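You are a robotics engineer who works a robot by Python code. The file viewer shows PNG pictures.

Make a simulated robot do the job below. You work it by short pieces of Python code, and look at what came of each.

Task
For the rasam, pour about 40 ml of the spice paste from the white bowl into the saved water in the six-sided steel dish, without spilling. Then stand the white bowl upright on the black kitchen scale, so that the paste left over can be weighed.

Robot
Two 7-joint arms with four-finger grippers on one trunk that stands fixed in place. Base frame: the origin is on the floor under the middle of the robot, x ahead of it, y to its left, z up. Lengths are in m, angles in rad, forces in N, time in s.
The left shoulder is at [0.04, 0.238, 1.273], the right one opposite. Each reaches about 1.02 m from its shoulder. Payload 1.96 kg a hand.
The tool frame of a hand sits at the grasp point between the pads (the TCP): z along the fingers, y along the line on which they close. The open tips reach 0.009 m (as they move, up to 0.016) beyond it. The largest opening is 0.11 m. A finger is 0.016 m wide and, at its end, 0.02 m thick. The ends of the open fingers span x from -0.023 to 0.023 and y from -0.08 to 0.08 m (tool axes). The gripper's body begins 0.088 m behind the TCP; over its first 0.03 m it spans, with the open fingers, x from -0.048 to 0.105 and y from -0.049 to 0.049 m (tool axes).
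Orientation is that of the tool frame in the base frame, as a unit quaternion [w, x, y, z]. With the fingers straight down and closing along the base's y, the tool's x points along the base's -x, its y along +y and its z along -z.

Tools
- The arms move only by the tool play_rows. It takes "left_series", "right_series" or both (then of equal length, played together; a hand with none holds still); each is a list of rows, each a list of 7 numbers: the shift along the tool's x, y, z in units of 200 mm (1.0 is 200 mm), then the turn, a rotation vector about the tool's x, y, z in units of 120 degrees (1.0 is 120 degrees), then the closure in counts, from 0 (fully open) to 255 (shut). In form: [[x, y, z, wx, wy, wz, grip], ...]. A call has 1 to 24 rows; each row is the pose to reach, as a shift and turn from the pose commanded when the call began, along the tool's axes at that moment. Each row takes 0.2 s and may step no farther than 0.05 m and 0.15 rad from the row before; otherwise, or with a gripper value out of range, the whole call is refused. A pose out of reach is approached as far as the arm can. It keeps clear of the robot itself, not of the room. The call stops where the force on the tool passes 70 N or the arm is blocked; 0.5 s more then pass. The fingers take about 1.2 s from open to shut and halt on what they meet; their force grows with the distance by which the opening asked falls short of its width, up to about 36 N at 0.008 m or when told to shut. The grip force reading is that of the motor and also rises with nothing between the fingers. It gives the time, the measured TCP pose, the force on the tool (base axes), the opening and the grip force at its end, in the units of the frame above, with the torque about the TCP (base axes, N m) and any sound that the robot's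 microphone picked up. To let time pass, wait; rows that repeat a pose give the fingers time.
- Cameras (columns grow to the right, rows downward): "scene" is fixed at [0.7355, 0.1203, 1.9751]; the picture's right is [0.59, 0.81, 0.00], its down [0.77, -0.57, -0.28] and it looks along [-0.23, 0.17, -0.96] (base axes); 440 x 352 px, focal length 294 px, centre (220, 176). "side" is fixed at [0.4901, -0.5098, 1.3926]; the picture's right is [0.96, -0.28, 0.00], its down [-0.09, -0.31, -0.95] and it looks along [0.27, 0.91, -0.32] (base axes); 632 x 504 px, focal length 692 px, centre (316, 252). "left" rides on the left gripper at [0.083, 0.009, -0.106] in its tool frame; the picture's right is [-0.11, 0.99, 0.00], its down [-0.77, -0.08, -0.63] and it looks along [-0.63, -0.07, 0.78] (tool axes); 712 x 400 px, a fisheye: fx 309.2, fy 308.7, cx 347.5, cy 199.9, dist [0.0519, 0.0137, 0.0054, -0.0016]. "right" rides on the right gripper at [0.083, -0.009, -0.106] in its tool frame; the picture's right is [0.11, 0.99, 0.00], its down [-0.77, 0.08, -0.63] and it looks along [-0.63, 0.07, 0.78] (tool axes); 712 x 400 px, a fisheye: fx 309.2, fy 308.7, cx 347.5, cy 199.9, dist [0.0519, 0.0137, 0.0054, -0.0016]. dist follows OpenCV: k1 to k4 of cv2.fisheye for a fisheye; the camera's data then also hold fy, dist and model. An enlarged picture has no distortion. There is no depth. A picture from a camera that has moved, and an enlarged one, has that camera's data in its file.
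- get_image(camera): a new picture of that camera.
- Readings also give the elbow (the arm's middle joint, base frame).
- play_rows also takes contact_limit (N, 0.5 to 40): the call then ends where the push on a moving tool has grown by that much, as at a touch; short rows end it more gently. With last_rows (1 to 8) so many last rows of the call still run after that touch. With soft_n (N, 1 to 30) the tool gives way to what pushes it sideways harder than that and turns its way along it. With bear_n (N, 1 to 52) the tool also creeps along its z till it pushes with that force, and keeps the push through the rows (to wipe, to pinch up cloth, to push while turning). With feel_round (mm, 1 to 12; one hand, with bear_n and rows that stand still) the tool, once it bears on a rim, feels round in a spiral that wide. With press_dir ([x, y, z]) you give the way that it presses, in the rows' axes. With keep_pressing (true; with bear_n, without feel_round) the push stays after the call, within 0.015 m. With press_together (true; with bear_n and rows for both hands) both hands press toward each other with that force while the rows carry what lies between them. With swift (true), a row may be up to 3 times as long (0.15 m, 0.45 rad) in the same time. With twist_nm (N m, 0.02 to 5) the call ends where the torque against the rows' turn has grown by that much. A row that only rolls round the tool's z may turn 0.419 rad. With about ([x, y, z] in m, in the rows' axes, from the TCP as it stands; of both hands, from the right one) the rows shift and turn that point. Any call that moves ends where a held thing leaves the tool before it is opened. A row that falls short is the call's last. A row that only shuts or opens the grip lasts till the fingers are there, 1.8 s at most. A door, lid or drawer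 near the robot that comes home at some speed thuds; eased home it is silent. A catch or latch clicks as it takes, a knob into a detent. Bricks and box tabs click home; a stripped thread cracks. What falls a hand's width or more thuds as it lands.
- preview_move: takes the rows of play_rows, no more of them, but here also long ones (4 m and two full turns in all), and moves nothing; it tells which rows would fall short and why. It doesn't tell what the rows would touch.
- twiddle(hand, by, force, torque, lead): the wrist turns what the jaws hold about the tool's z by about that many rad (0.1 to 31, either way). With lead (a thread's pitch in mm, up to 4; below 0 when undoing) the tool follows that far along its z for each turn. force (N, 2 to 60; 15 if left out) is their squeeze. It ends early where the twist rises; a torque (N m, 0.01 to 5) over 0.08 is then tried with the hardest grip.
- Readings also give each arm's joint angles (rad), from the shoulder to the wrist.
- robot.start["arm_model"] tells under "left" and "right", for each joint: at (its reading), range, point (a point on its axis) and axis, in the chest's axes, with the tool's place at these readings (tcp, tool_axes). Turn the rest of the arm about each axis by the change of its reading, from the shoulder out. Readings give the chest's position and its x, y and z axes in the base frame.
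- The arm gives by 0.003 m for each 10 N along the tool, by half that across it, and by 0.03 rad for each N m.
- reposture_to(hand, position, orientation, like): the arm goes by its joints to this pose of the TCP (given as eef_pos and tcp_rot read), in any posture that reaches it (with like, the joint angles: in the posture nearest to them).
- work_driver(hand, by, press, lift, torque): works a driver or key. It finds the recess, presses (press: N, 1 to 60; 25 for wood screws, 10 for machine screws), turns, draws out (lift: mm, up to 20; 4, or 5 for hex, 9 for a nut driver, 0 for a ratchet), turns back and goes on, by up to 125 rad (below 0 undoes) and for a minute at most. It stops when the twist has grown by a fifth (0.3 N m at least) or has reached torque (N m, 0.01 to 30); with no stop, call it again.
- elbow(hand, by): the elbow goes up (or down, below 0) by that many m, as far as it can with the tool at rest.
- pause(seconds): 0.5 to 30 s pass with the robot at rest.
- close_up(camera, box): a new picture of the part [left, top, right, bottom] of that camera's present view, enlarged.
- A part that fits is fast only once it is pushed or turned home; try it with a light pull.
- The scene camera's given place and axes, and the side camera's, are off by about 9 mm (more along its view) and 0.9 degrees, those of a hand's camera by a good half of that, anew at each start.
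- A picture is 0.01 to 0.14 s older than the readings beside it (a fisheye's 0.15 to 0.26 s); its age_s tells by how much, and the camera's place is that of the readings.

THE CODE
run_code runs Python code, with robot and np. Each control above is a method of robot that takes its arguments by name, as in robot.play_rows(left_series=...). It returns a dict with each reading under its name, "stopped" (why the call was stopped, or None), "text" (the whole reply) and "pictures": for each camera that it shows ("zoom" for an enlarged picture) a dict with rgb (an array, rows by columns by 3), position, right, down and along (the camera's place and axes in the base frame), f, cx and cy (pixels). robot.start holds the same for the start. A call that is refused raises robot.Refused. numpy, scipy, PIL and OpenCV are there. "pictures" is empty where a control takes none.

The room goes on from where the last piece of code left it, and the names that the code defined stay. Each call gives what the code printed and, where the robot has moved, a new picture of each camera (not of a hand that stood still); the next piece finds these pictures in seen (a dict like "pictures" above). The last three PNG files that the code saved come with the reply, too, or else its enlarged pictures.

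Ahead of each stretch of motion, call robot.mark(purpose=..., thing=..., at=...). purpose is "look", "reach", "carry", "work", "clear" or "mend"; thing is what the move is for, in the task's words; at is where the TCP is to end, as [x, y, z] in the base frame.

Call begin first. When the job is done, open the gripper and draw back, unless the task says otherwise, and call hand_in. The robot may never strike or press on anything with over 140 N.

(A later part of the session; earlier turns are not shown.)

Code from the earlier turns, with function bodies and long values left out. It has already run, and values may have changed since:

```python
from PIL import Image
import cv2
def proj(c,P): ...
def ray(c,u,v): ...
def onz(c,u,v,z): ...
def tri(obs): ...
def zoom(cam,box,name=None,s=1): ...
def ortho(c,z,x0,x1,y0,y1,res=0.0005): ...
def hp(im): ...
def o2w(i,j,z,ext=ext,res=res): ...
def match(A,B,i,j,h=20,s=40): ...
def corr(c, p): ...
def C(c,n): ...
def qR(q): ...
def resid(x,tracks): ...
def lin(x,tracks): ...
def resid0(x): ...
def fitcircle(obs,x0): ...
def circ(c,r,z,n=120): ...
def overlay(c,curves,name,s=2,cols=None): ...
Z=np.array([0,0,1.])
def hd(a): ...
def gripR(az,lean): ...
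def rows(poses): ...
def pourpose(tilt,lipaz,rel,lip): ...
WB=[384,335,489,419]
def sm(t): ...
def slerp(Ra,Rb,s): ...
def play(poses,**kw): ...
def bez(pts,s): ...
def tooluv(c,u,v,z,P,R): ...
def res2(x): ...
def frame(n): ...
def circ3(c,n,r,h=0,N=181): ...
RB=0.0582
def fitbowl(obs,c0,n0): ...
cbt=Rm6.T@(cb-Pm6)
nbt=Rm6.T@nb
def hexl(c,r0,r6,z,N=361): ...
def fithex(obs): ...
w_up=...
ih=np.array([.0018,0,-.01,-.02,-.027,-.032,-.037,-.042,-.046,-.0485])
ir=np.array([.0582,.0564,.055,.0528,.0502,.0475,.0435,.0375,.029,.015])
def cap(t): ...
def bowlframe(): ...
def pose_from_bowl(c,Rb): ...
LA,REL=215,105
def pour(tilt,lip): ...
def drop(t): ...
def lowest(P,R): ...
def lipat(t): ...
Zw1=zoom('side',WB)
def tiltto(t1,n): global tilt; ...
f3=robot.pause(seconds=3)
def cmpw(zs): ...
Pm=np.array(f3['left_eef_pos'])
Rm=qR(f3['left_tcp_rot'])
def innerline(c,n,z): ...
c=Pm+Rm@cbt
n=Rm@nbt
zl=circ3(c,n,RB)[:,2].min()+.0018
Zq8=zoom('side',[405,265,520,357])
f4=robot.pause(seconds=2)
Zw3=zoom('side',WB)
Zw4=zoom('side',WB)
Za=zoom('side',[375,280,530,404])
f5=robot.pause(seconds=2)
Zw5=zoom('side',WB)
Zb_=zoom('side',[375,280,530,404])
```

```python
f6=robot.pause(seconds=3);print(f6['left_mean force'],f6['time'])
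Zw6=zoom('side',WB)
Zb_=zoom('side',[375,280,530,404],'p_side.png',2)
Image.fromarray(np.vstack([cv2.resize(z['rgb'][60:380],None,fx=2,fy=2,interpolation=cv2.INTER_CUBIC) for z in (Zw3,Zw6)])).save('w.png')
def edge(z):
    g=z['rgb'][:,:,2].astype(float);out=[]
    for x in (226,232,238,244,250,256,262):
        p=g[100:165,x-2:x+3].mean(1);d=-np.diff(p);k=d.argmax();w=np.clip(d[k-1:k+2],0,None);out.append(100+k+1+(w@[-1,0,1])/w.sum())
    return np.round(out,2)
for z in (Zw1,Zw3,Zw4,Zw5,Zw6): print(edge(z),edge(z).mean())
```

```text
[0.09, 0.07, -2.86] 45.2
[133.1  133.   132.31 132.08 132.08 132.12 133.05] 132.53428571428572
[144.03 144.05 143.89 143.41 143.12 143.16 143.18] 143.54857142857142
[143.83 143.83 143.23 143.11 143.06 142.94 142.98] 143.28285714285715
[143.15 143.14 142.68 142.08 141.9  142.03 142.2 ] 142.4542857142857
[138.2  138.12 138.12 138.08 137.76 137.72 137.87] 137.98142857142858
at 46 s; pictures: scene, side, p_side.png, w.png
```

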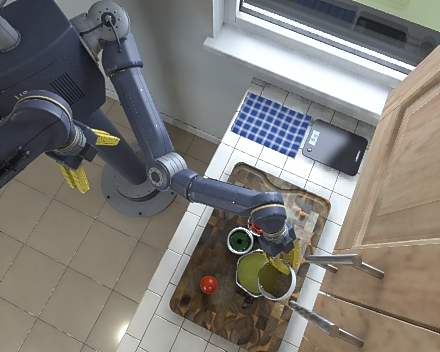

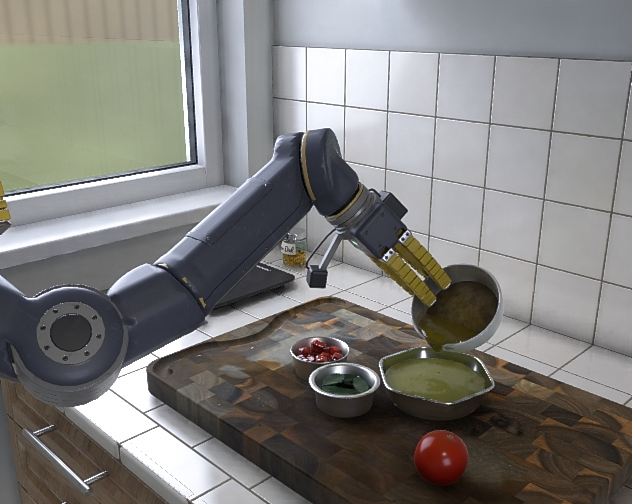

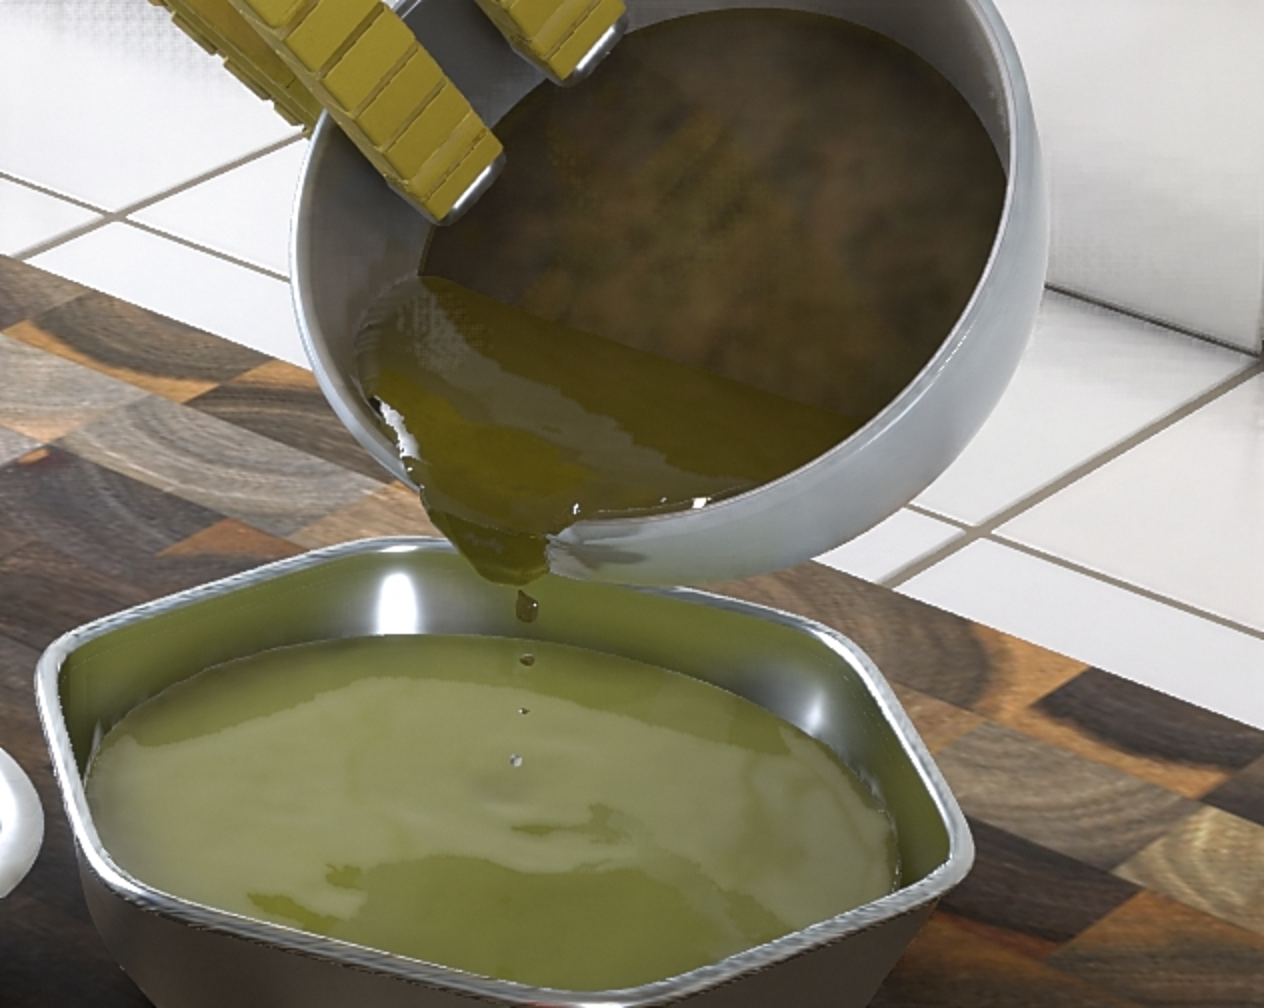

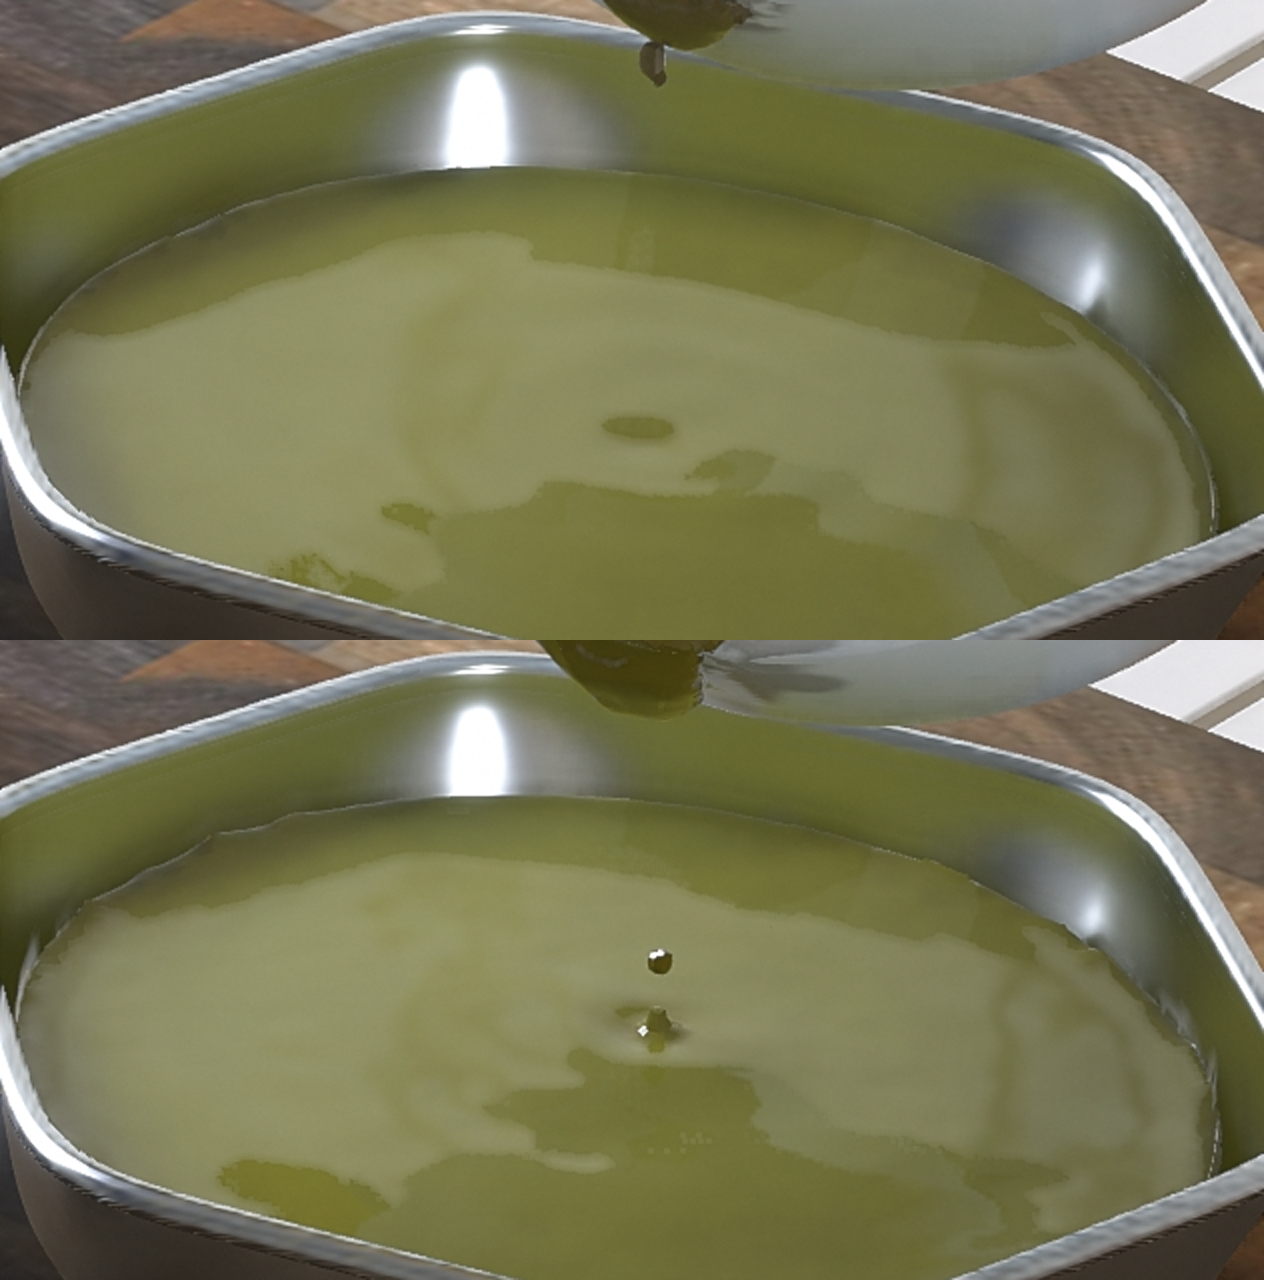

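```python
z=zoom('side',WB);print('before',edge(z).mean())
r=tiltto(49,5)
hist=[]
for i in range(4):
    f=robot.pause(seconds=2);z=zoom('side',WB);e=edge(z).mean();hist.append((f['time'],f['left_mean force'][2],e,z));print(hist[-1][:3])
    if e<133: break
Zb_=zoom('side',[375,280,530,404],'p_side.png',2)
Image.fromarray(np.vstack([cv2.resize(z['rgb'][60:380],None,fx=2,fy=2,interpolation=cv2.INTER_CUBIC) for z in (Zw3,hist[-1][3])])).save('w.png')
```

```text
before 137.64857142857142
time: 50.3
left_eef_pos: [0.8698, 0.261, 1.0551]
left_tcp_rot: [0.395, -0.02, 0.918, -0.042]
left_ft_force: [1.2, -0.2, -3.6]
left_wrist_torque: [0.15, 0.07, 0.01]
left_grip_width: 0.0021
left_finger_force: 33.7
left_joint angles: [1.012, -0.269, 0.571, 1.309, 2.365, 1.644, 2.248]
left_elbow: [0.4197, 0.1385, 1.0704]
left joints allow a turn about the tool's z of: [5.76, -0.873]
err [0.0016 0.0017 0.0001] [-0.0653  0.0448 -0.0346]
(52.3, -2.57, np.float64(133.7342857142857))
(54.5, -2.85, np.float64(133.79142857142855))
(56.6, -2.67, np.float64(132.82285714285715))
at 57 s; pictures: scene, left, side, p_side.png, w.png
```

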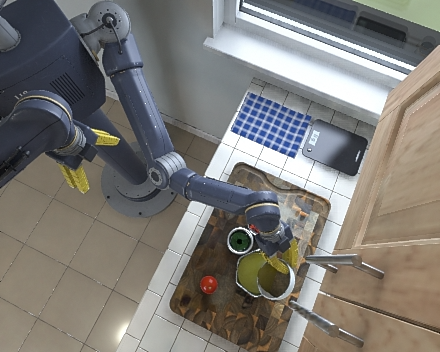

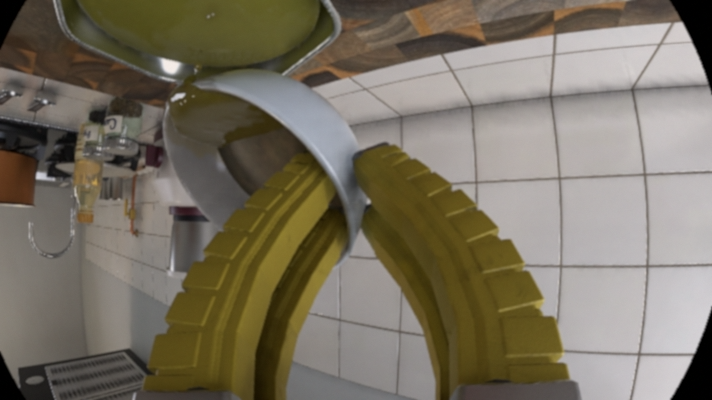

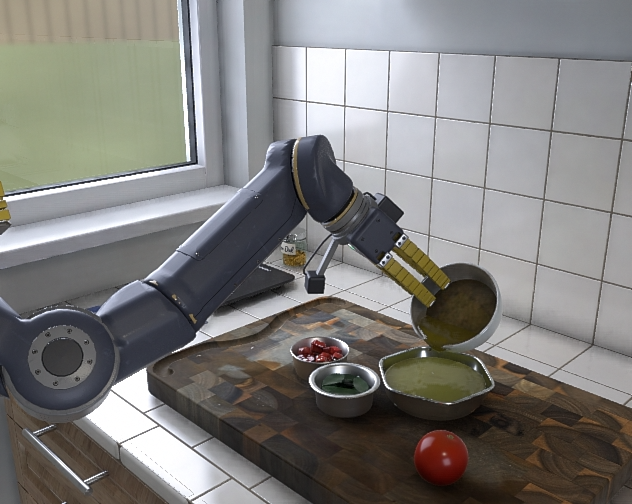

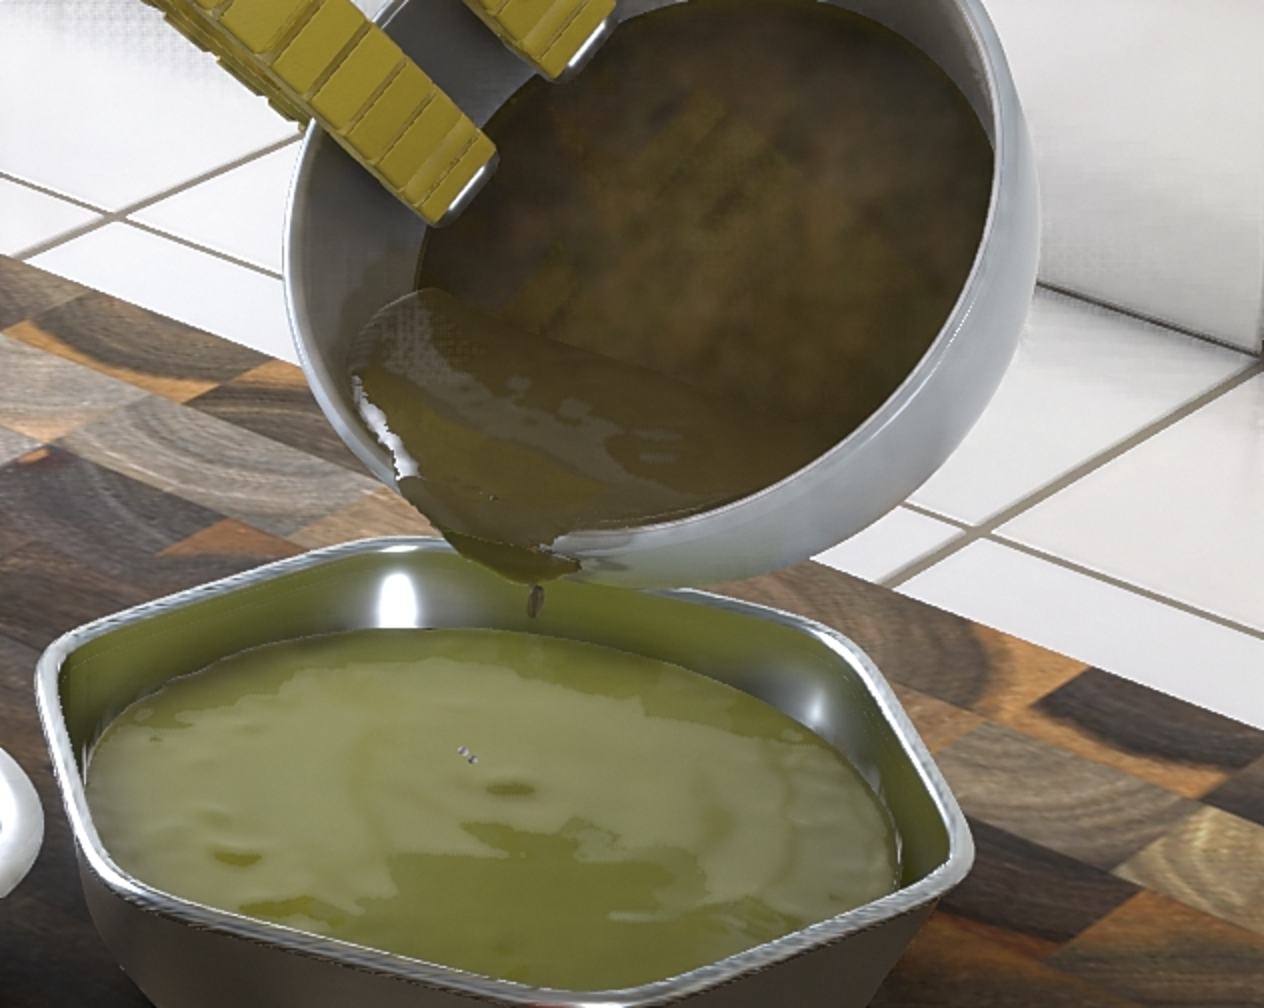

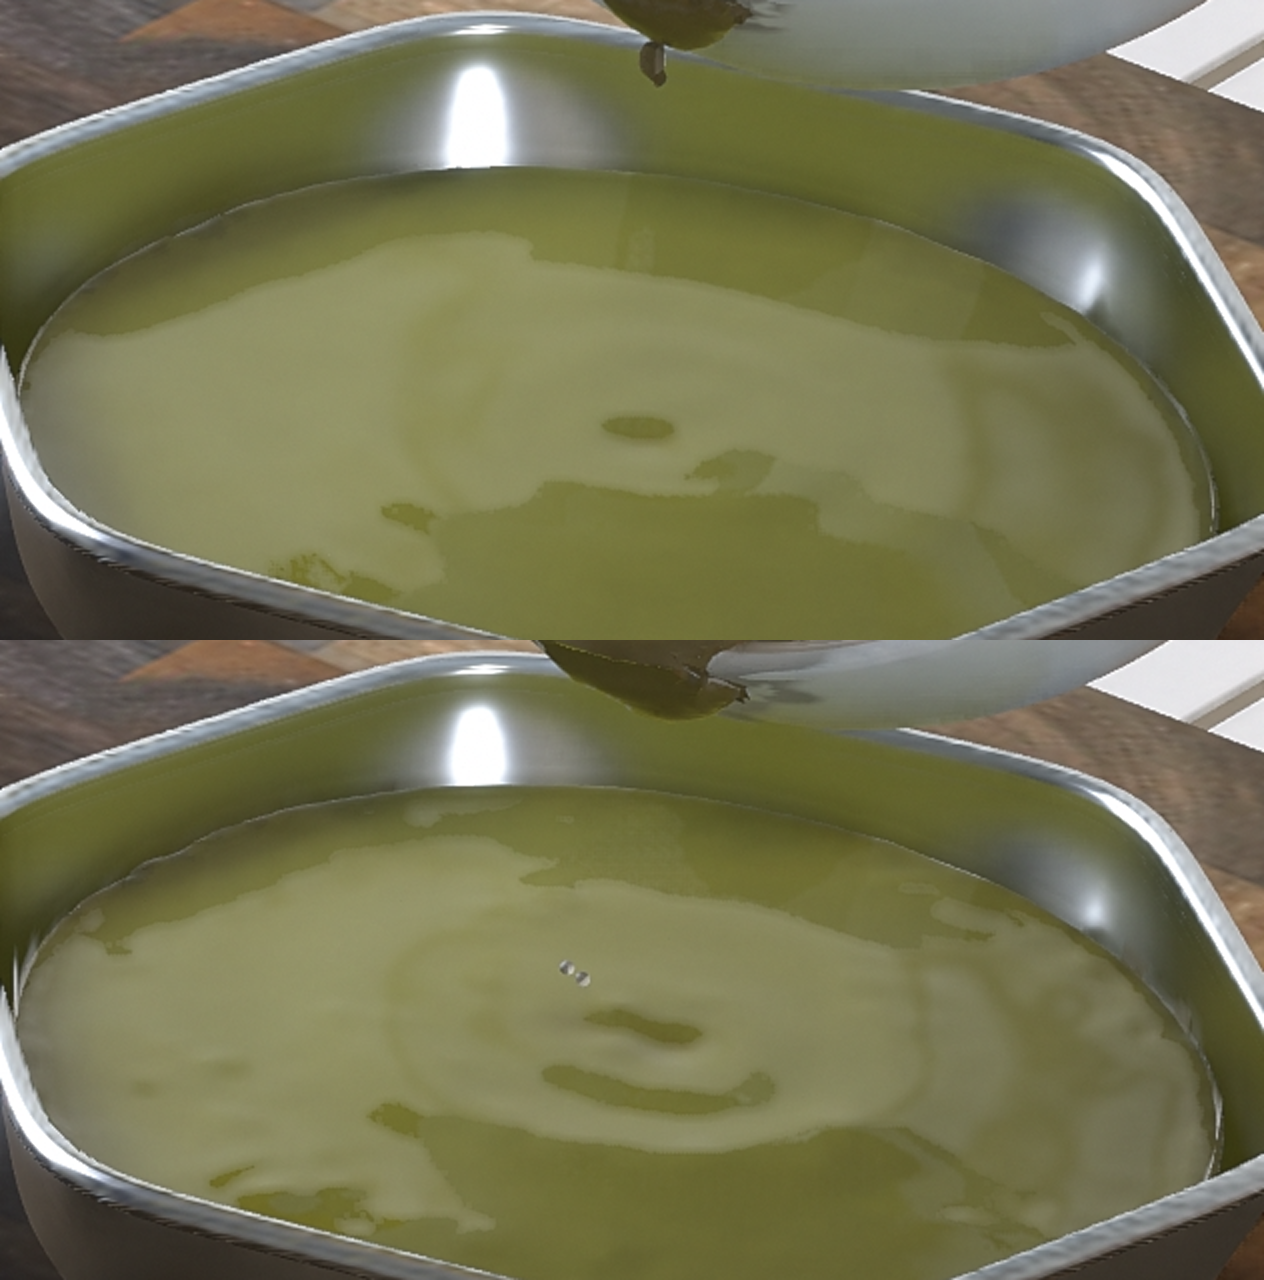

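```python
f=robot.pause(seconds=8);z=zoom('side',WB);hist.append((f['time'],f['left_mean force'][2],edge(z).mean(),z));print(hist[-1][:3])
def unwrap(z,rad=0.0626):
    c=C(z,'side');A=np.radians(np.linspace(130,0,650));Hh=np.linspace(.969,.957,120)
    AA,HH=np.meshgrid(A,Hh);rr=rad+0.18*(HH-.962)
    P=np.stack([w_up[0]+rr*np.cos(AA),w_up[1]+rr*np.sin(AA),HH],-1).reshape(-1,3)
    uv=proj(c,P).astype(np.float32)-.5
    return cv2.remap(c['rgb'],uv[:,0].reshape(AA.shape),uv[:,1].reshape(AA.shape),cv2.INTER_CUBIC)
def waterline(z):
    u=unwrap(z).astype(np.float32);b=cv2.GaussianBlur(u[:,:,2],(0,0),sigmaX=4,sigmaY=1)
    rid=b-0.5*(np.roll(b,4,0)+np.roll(b,-4,0));rid[:6]=0;rid[-6:]=0;rid=np.clip(rid,0,8)
    acc=rid.copy();bk=np.zeros(rid.shape,int)
    for x in range(1,rid.shape[1]):
        st=np.stack([np.roll(acc[:,x-1],s)-abs(s)*2 for s in(-1,0,1)]);bk[:,x]=st.argmax(0)-1;acc[:,x]+=st.max(0)
    y=acc[:,-1].argmax();ys=[]
    for x in range(rid.shape[1]-1,-1,-1): ys.append(y);y=(y-bk[y,x])%120
    ys=np.array(ys[::-1]);return 969-ys*12/119,ys
def show(zs):
    ims=[];b0=waterline(Zw3)[0]
    for z in zs:
        h,ys=waterline(z);u=unwrap(z).copy();u[ys[::12],np.arange(650)[::12]]=(255,0,0);ims.append(u)
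        print(np.round((h-b0).reshape(10,-1).mean(1),2),'median',np.median(h-b0).round(2),'ml',(np.median(h-b0)*12.3).round(1))
    Image.fromarray(cv2.resize(np.vstack(ims),None,fx=2,fy=2)).save('w.png')
show([Zw3,Zw4,Zw5,Zw6,hist[-2][3],hist[-1][3]])
```

```text
(68.0, -2.78, np.float64(132.81142857142856))
[0. 0. 0. 0. 0. 0. 0. 0. 0. 0.] median 0.0 ml 0.0
[-0.25 -0.17 -0.07 -0.03  0.01 -0.02  0.1  -0.01 -0.03  0.03] median 0.0 ml 0.0
[0.94 1.06 0.64 0.34 0.19 0.26 0.3  0.36 0.24 0.28] median 0.3 ml 3.7
[1.9  2.07 1.82 1.49 1.29 1.45 1.47 1.73 1.5  1.74] median 1.51 ml 18.6
[2.42 2.56 2.62 2.48 2.41 2.52 2.45 2.48 2.34 2.46] median 2.42 ml 29.8
[2.94 2.98 2.66 2.47 2.41 2.49 2.35 2.25 2.34 2.43] median 2.42 ml 29.8
at 68 s; pictures: scene, side, w.png
```

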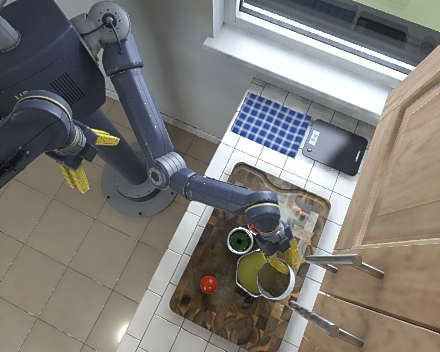

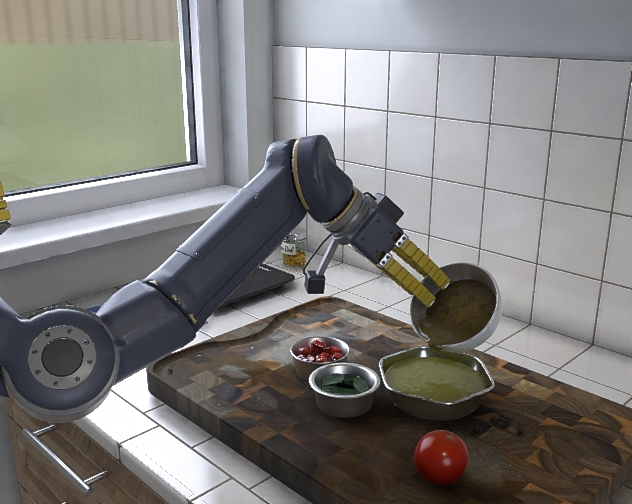

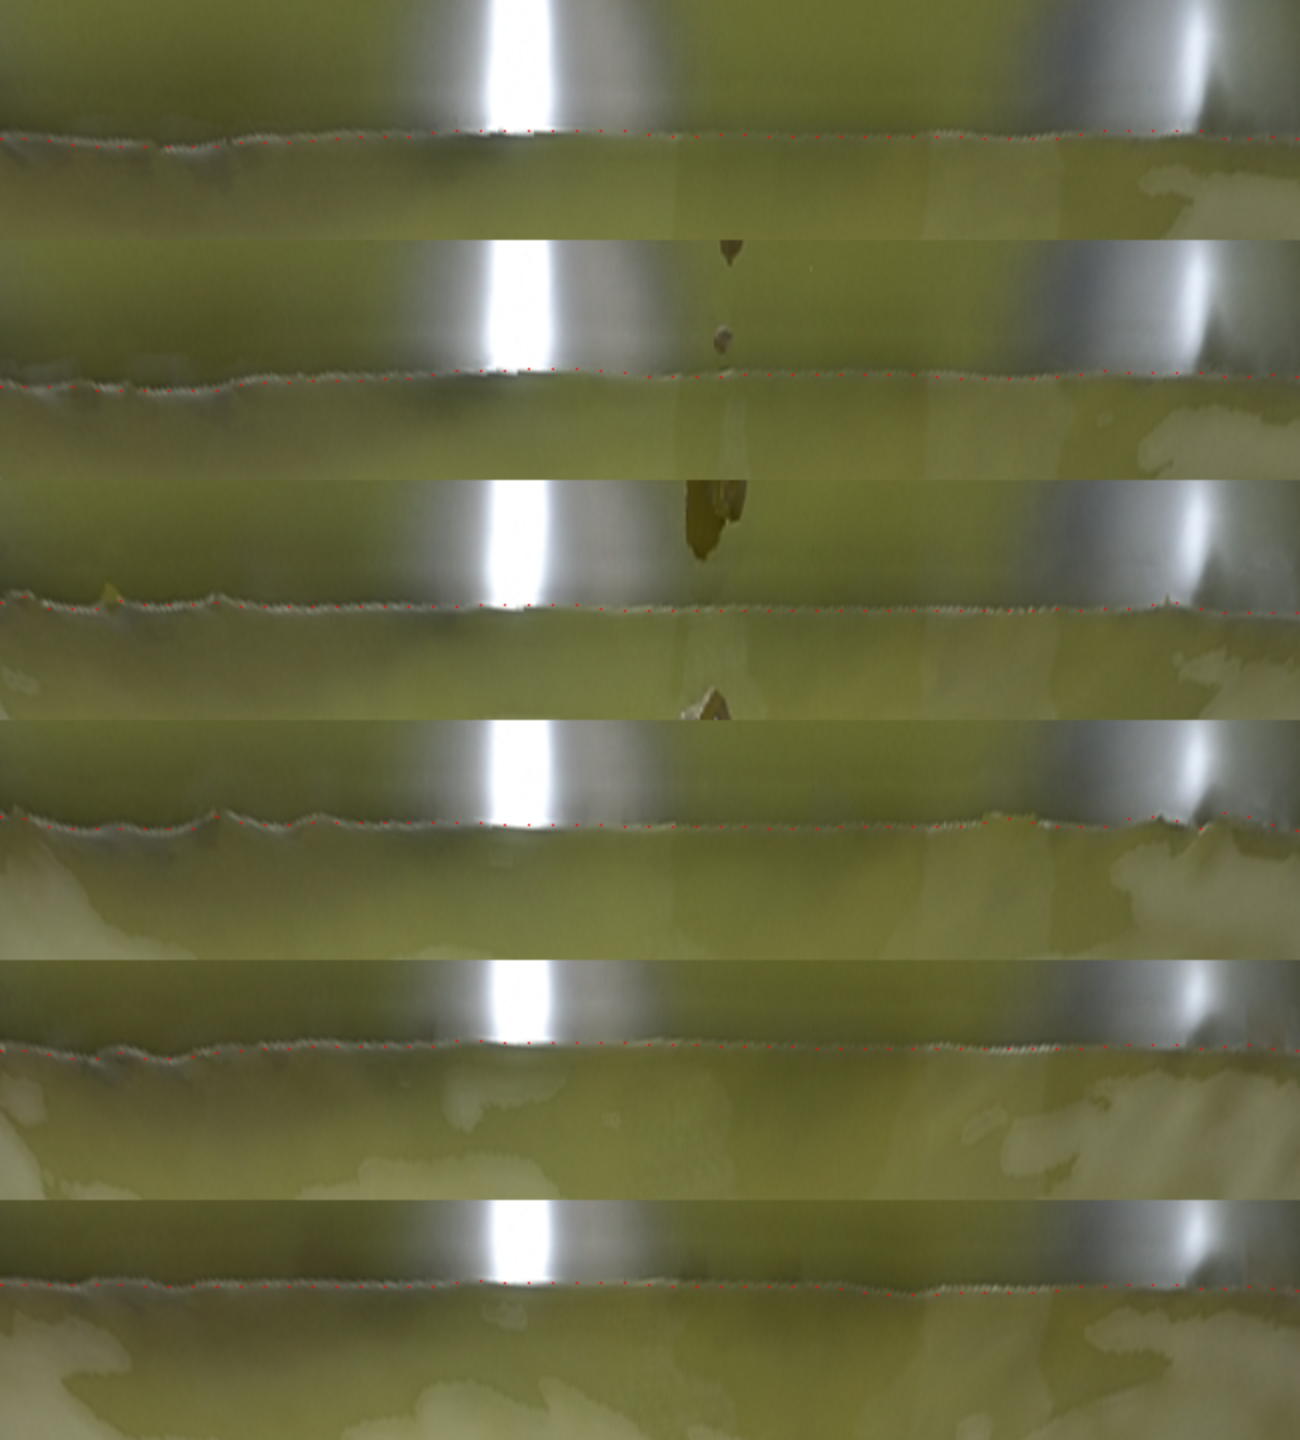

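```python
r=tiltto(52.2,4)
for i in range(2):
    f=robot.pause(seconds=3);z=zoom('side',WB);e=edge(z).mean();hist.append((f['time'],f['left_mean force'][2],e,z));print(hist[-1][:3])
    if e<129.8: break
show([Zw3]+[h[3] for h in hist[-3:]])
Zb_=zoom('side',[375,280,530,404],'p_side.png',2)
```

```text
time: 69.1
left_eef_pos: [0.866, 0.2588, 1.0575]
left_tcp_rot: [0.417, -0.014, 0.909, -0.028]
left_ft_force: [-0.1, -0.2, -3.3]
left_wrist_torque: [0.11, 0.05, -0.02]
left_grip_width: 0.002
left_finger_force: 33.4
left_joint angles: [0.979, -0.276, 0.543, 1.351, 2.396, 1.599, 2.253]
left_elbow: [0.4122, 0.1336, 1.0561]
left joints allow a turn about the tool's z of: [5.76, -0.698]
err [0.     0.001  0.0015] [-0.1522 -0.051   0.0892]
(72.2, -2.72, np.float64(132.81857142857143))
(75.3, -2.78, np.float64(132.41285714285712))
[0. 0. 0. 0. 0. 0. 0. 0. 0. 0.] median 0.0 ml 0.0
[2.94 2.98 2.66 2.47 2.41 2.49 2.35 2.25 2.34 2.43] median 2.42 ml 29.8
[2.94 3.08 2.76 2.53 2.43 2.53 2.52 2.58 2.38 2.58] median 2.62 ml 32.2
[2.94 3.08 2.76 2.58 2.53 2.6  2.62 2.68 2.51 2.53] median 2.62 ml 32.2
at 75 s; pictures: scene, side, w.png, p_side.png
```

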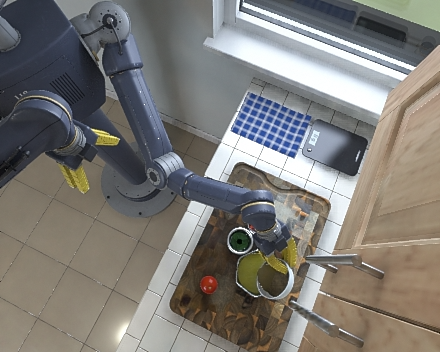

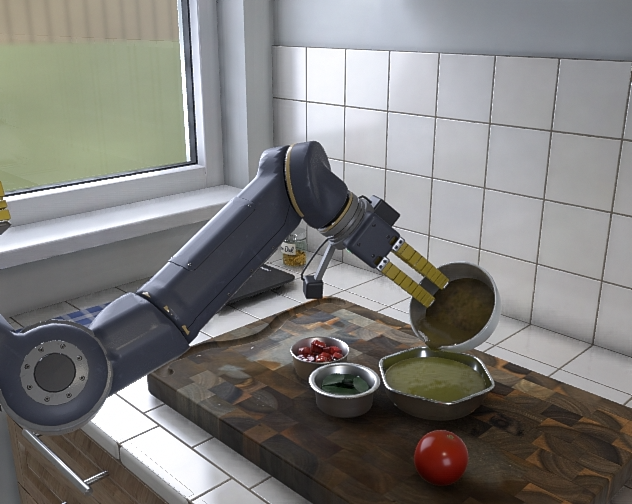

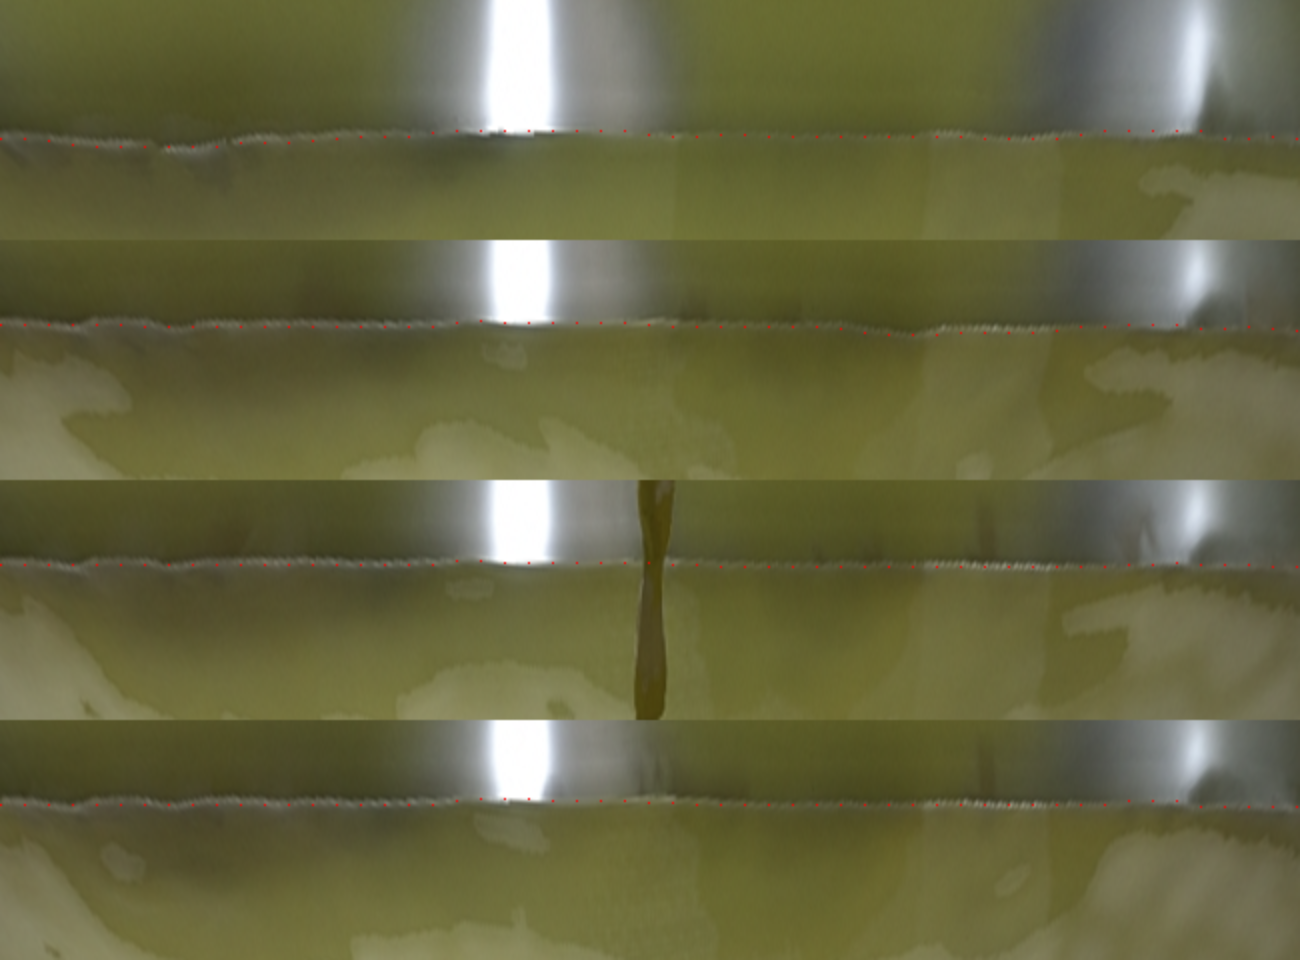

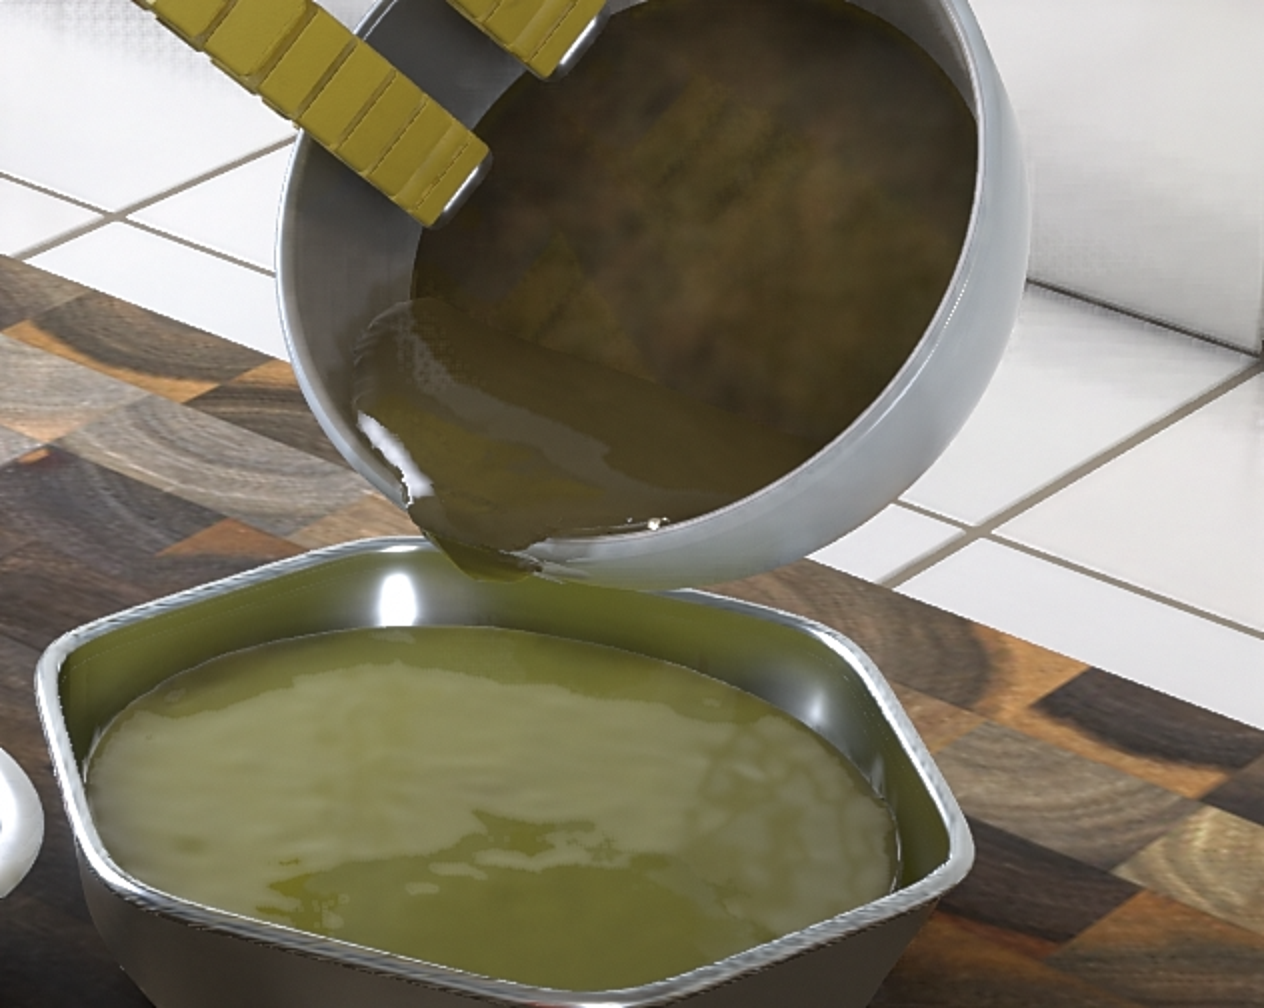

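```python
r=tiltto(56,4)
for i in range(3):
    f=robot.pause(seconds=2);z=zoom('side',WB);e=edge(z).mean();hist.append((f['time'],f['left_mean force'][2],e,z));print(hist[-1][:3])
    if e<129.8: break
show([Zw3]+[h[3] for h in hist[-3:]])
Zb_=zoom('side',[375,280,530,404],'p_side.png',2)
```

```text
time: 76.4
left_eef_pos: [0.8638, 0.2577, 1.0574]
left_tcp_rot: [0.44, -0.005, 0.898, -0.009]
left_ft_force: [-0.3, -0.2, -2.0]
left_wrist_torque: [0.16, 0.04, 0.03]
left_grip_width: 0.002
left_finger_force: 33.7
left_joint angles: [0.922, -0.251, 0.452, 1.395, 2.454, 1.553, 2.304]
left_elbow: [0.4043, 0.1441, 1.0364]
left joints allow a turn about the tool's z of: [5.76, -0.524]
err [0.0006 0.0019 0.0005] [0.0716 0.1386 0.1507]
(78.4, -2.73, np.float64(128.02428571428572))
[0. 0. 0. 0. 0. 0. 0. 0. 0. 0.] median 0.0 ml 0.0
[2.94 3.08 2.76 2.53 2.43 2.53 2.52 2.58 2.38 2.58] median 2.62 ml 32.2
[2.94 3.08 2.76 2.58 2.53 2.6  2.62 2.68 2.51 2.53] median 2.62 ml 32.2
[3.44 3.72 3.74 3.71 3.61 3.59 3.6  3.8  3.45 3.32] median 3.63 ml 44.7
at 79 s; pictures: scene, left, side, w.png, p_side.png
```

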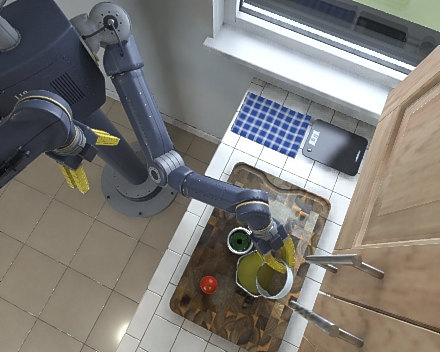

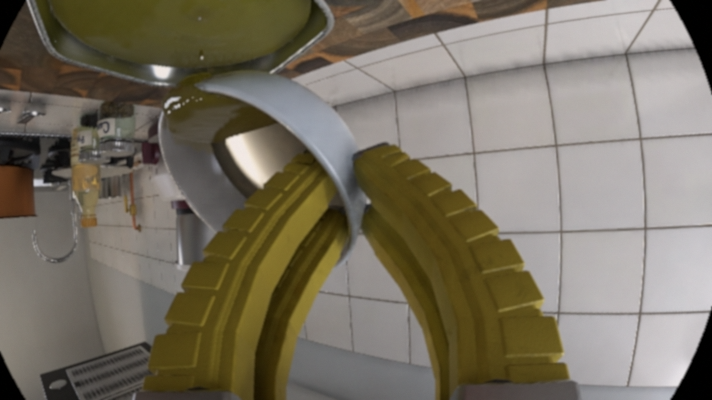

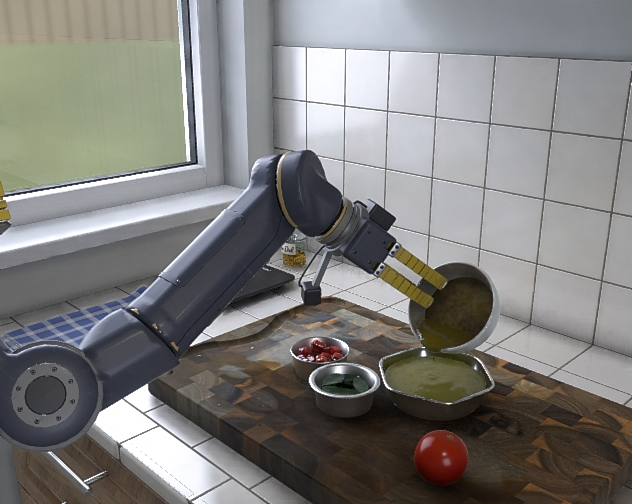

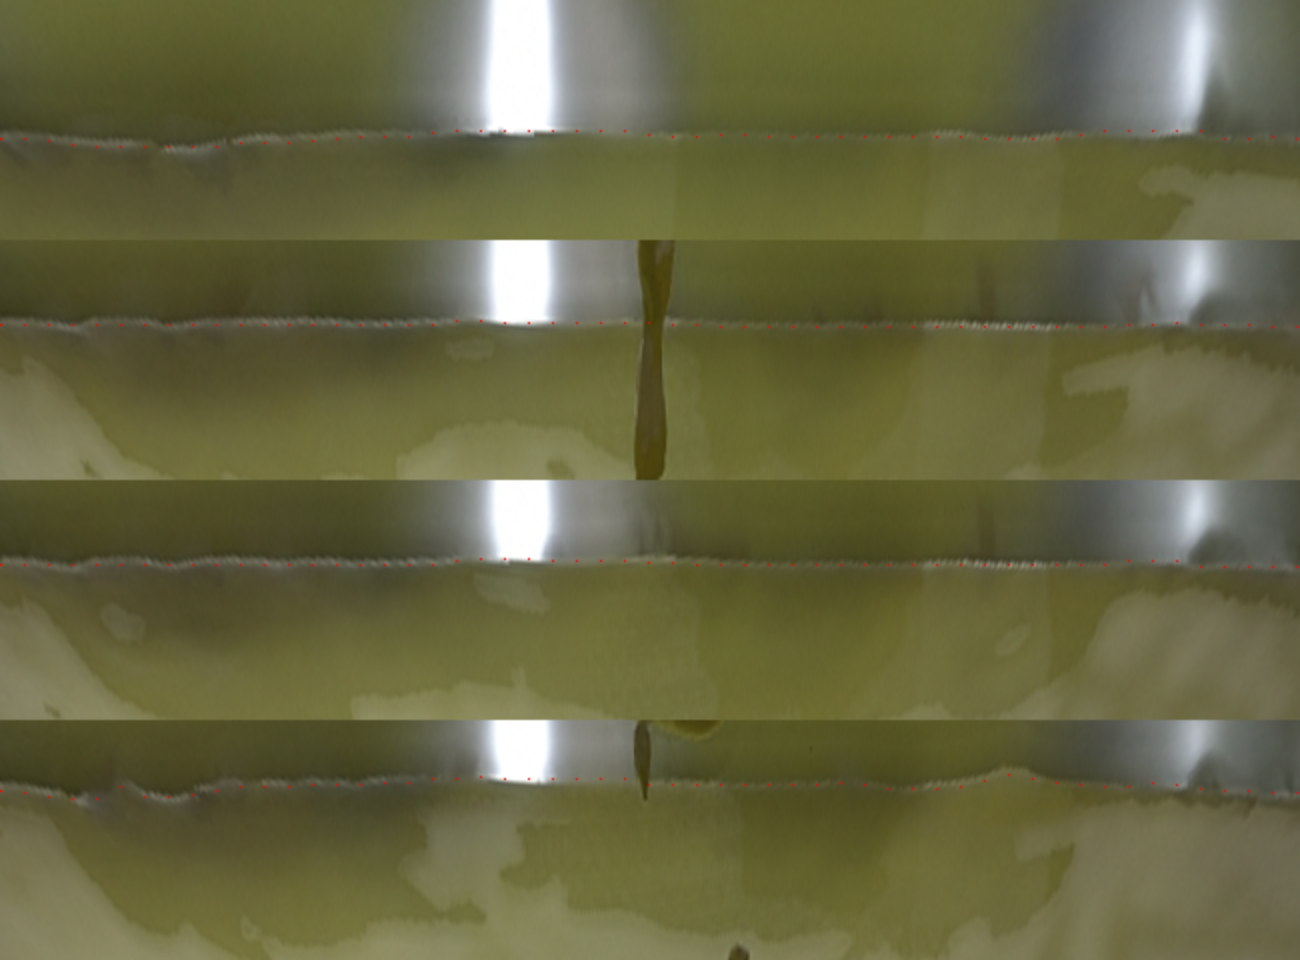

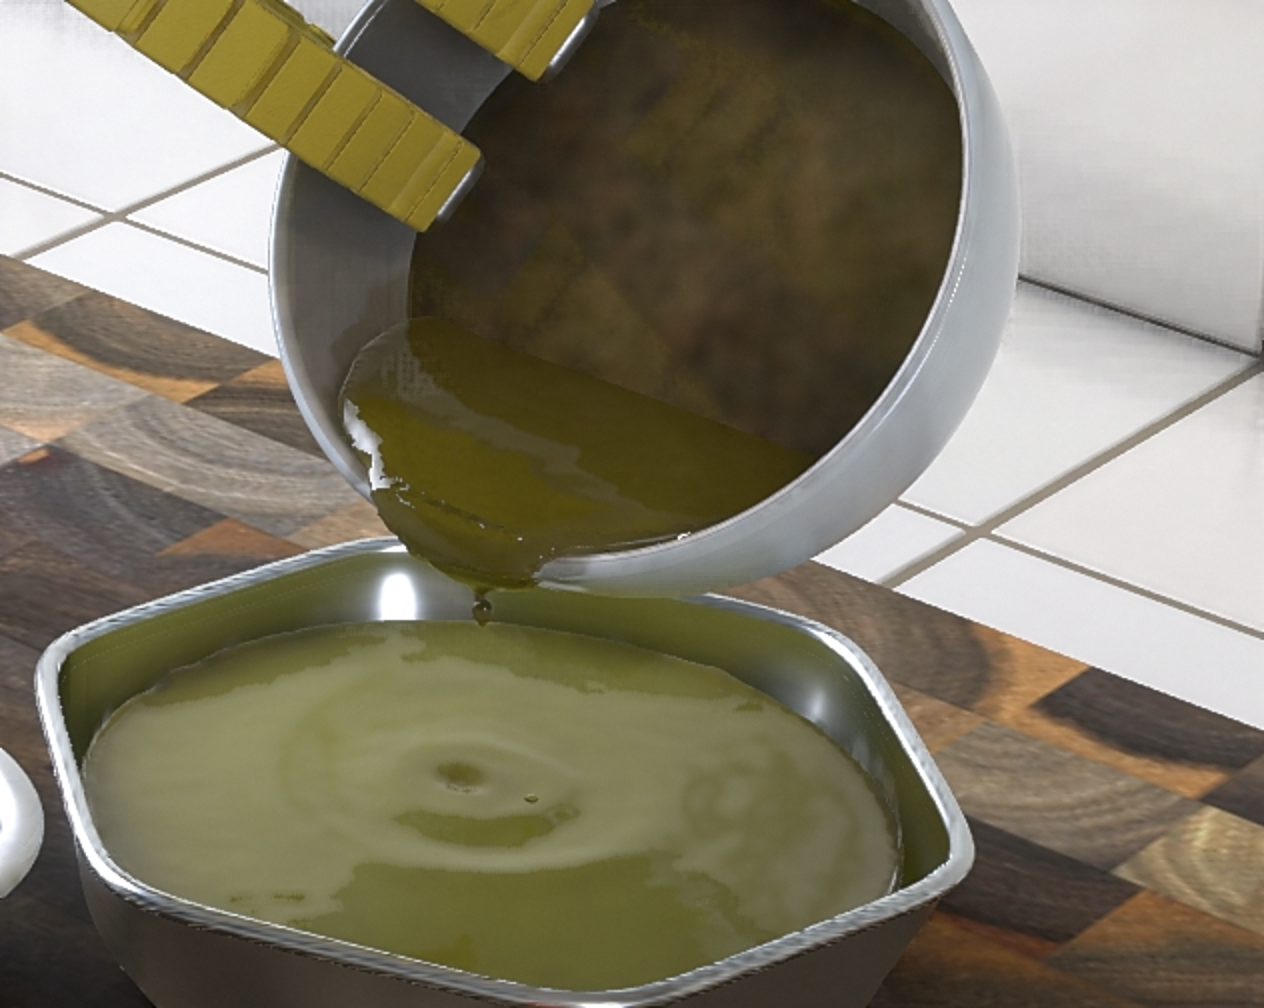

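```python
ts=[51,44,37,30,23,17,13,12]
path=[(*pour(t,lipat(t)+(hd(LA)*0.03+Z*0.008)*(56-t)/44),255) for t in ts]
robot.mark(purpose='work',thing='white bowl: end the pour',at=[float(a) for a in path[-1][0]])
r=play(path);tilt=12
f=robot.pause(seconds=5);z=zoom('side',WB);hist.append((f['time'],f['left_mean force'][2],edge(z).mean(),z));print(hist[-1][:3])
show([Zw3]+[h[3] for h in hist[-2:]])
Zq9=zoom('side',[370,265,530,393],'p_side.png',2)
Zp9=zoom('left',[100,40,450,300],'p_left.png',2)
```

```text
time: 81.5
left_eef_pos: [0.857, 0.2517, 1.0485]
left_tcp_rot: [0.132, -0.103, 0.965, -0.201]
left_ft_force: [0.8, 0.3, -2.8]
left_wrist_torque: [0.11, 0.05, -0.01]
left_grip_width: 0.002
left_finger_force: 34.2
left_joint angles: [1.257, -0.04, 0.538, 0.754, 2.316, 2.128, 2.388]
left_elbow: [0.4707, 0.2375, 1.1629]
left joints allow a turn about the tool's z of: [5.585, -0.698]
err [0.0001 0.0003 0.0004] [-0.0359  0.1013  0.1347]
(86.5, -2.62, np.float64(128.21714285714287))
[0. 0. 0. 0. 0. 0. 0. 0. 0. 0.] median 0.0 ml 0.0
[3.44 3.72 3.74 3.71 3.61 3.59 3.6  3.8  3.45 3.32] median 3.63 ml 44.7
[3.38 3.93 3.75 3.71 3.61 3.59 3.56 3.79 3.49 3.45] median 3.63 ml 44.7
at 87 s; pictures: scene, left, side, w.png, p_side.png, p_left.png
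```

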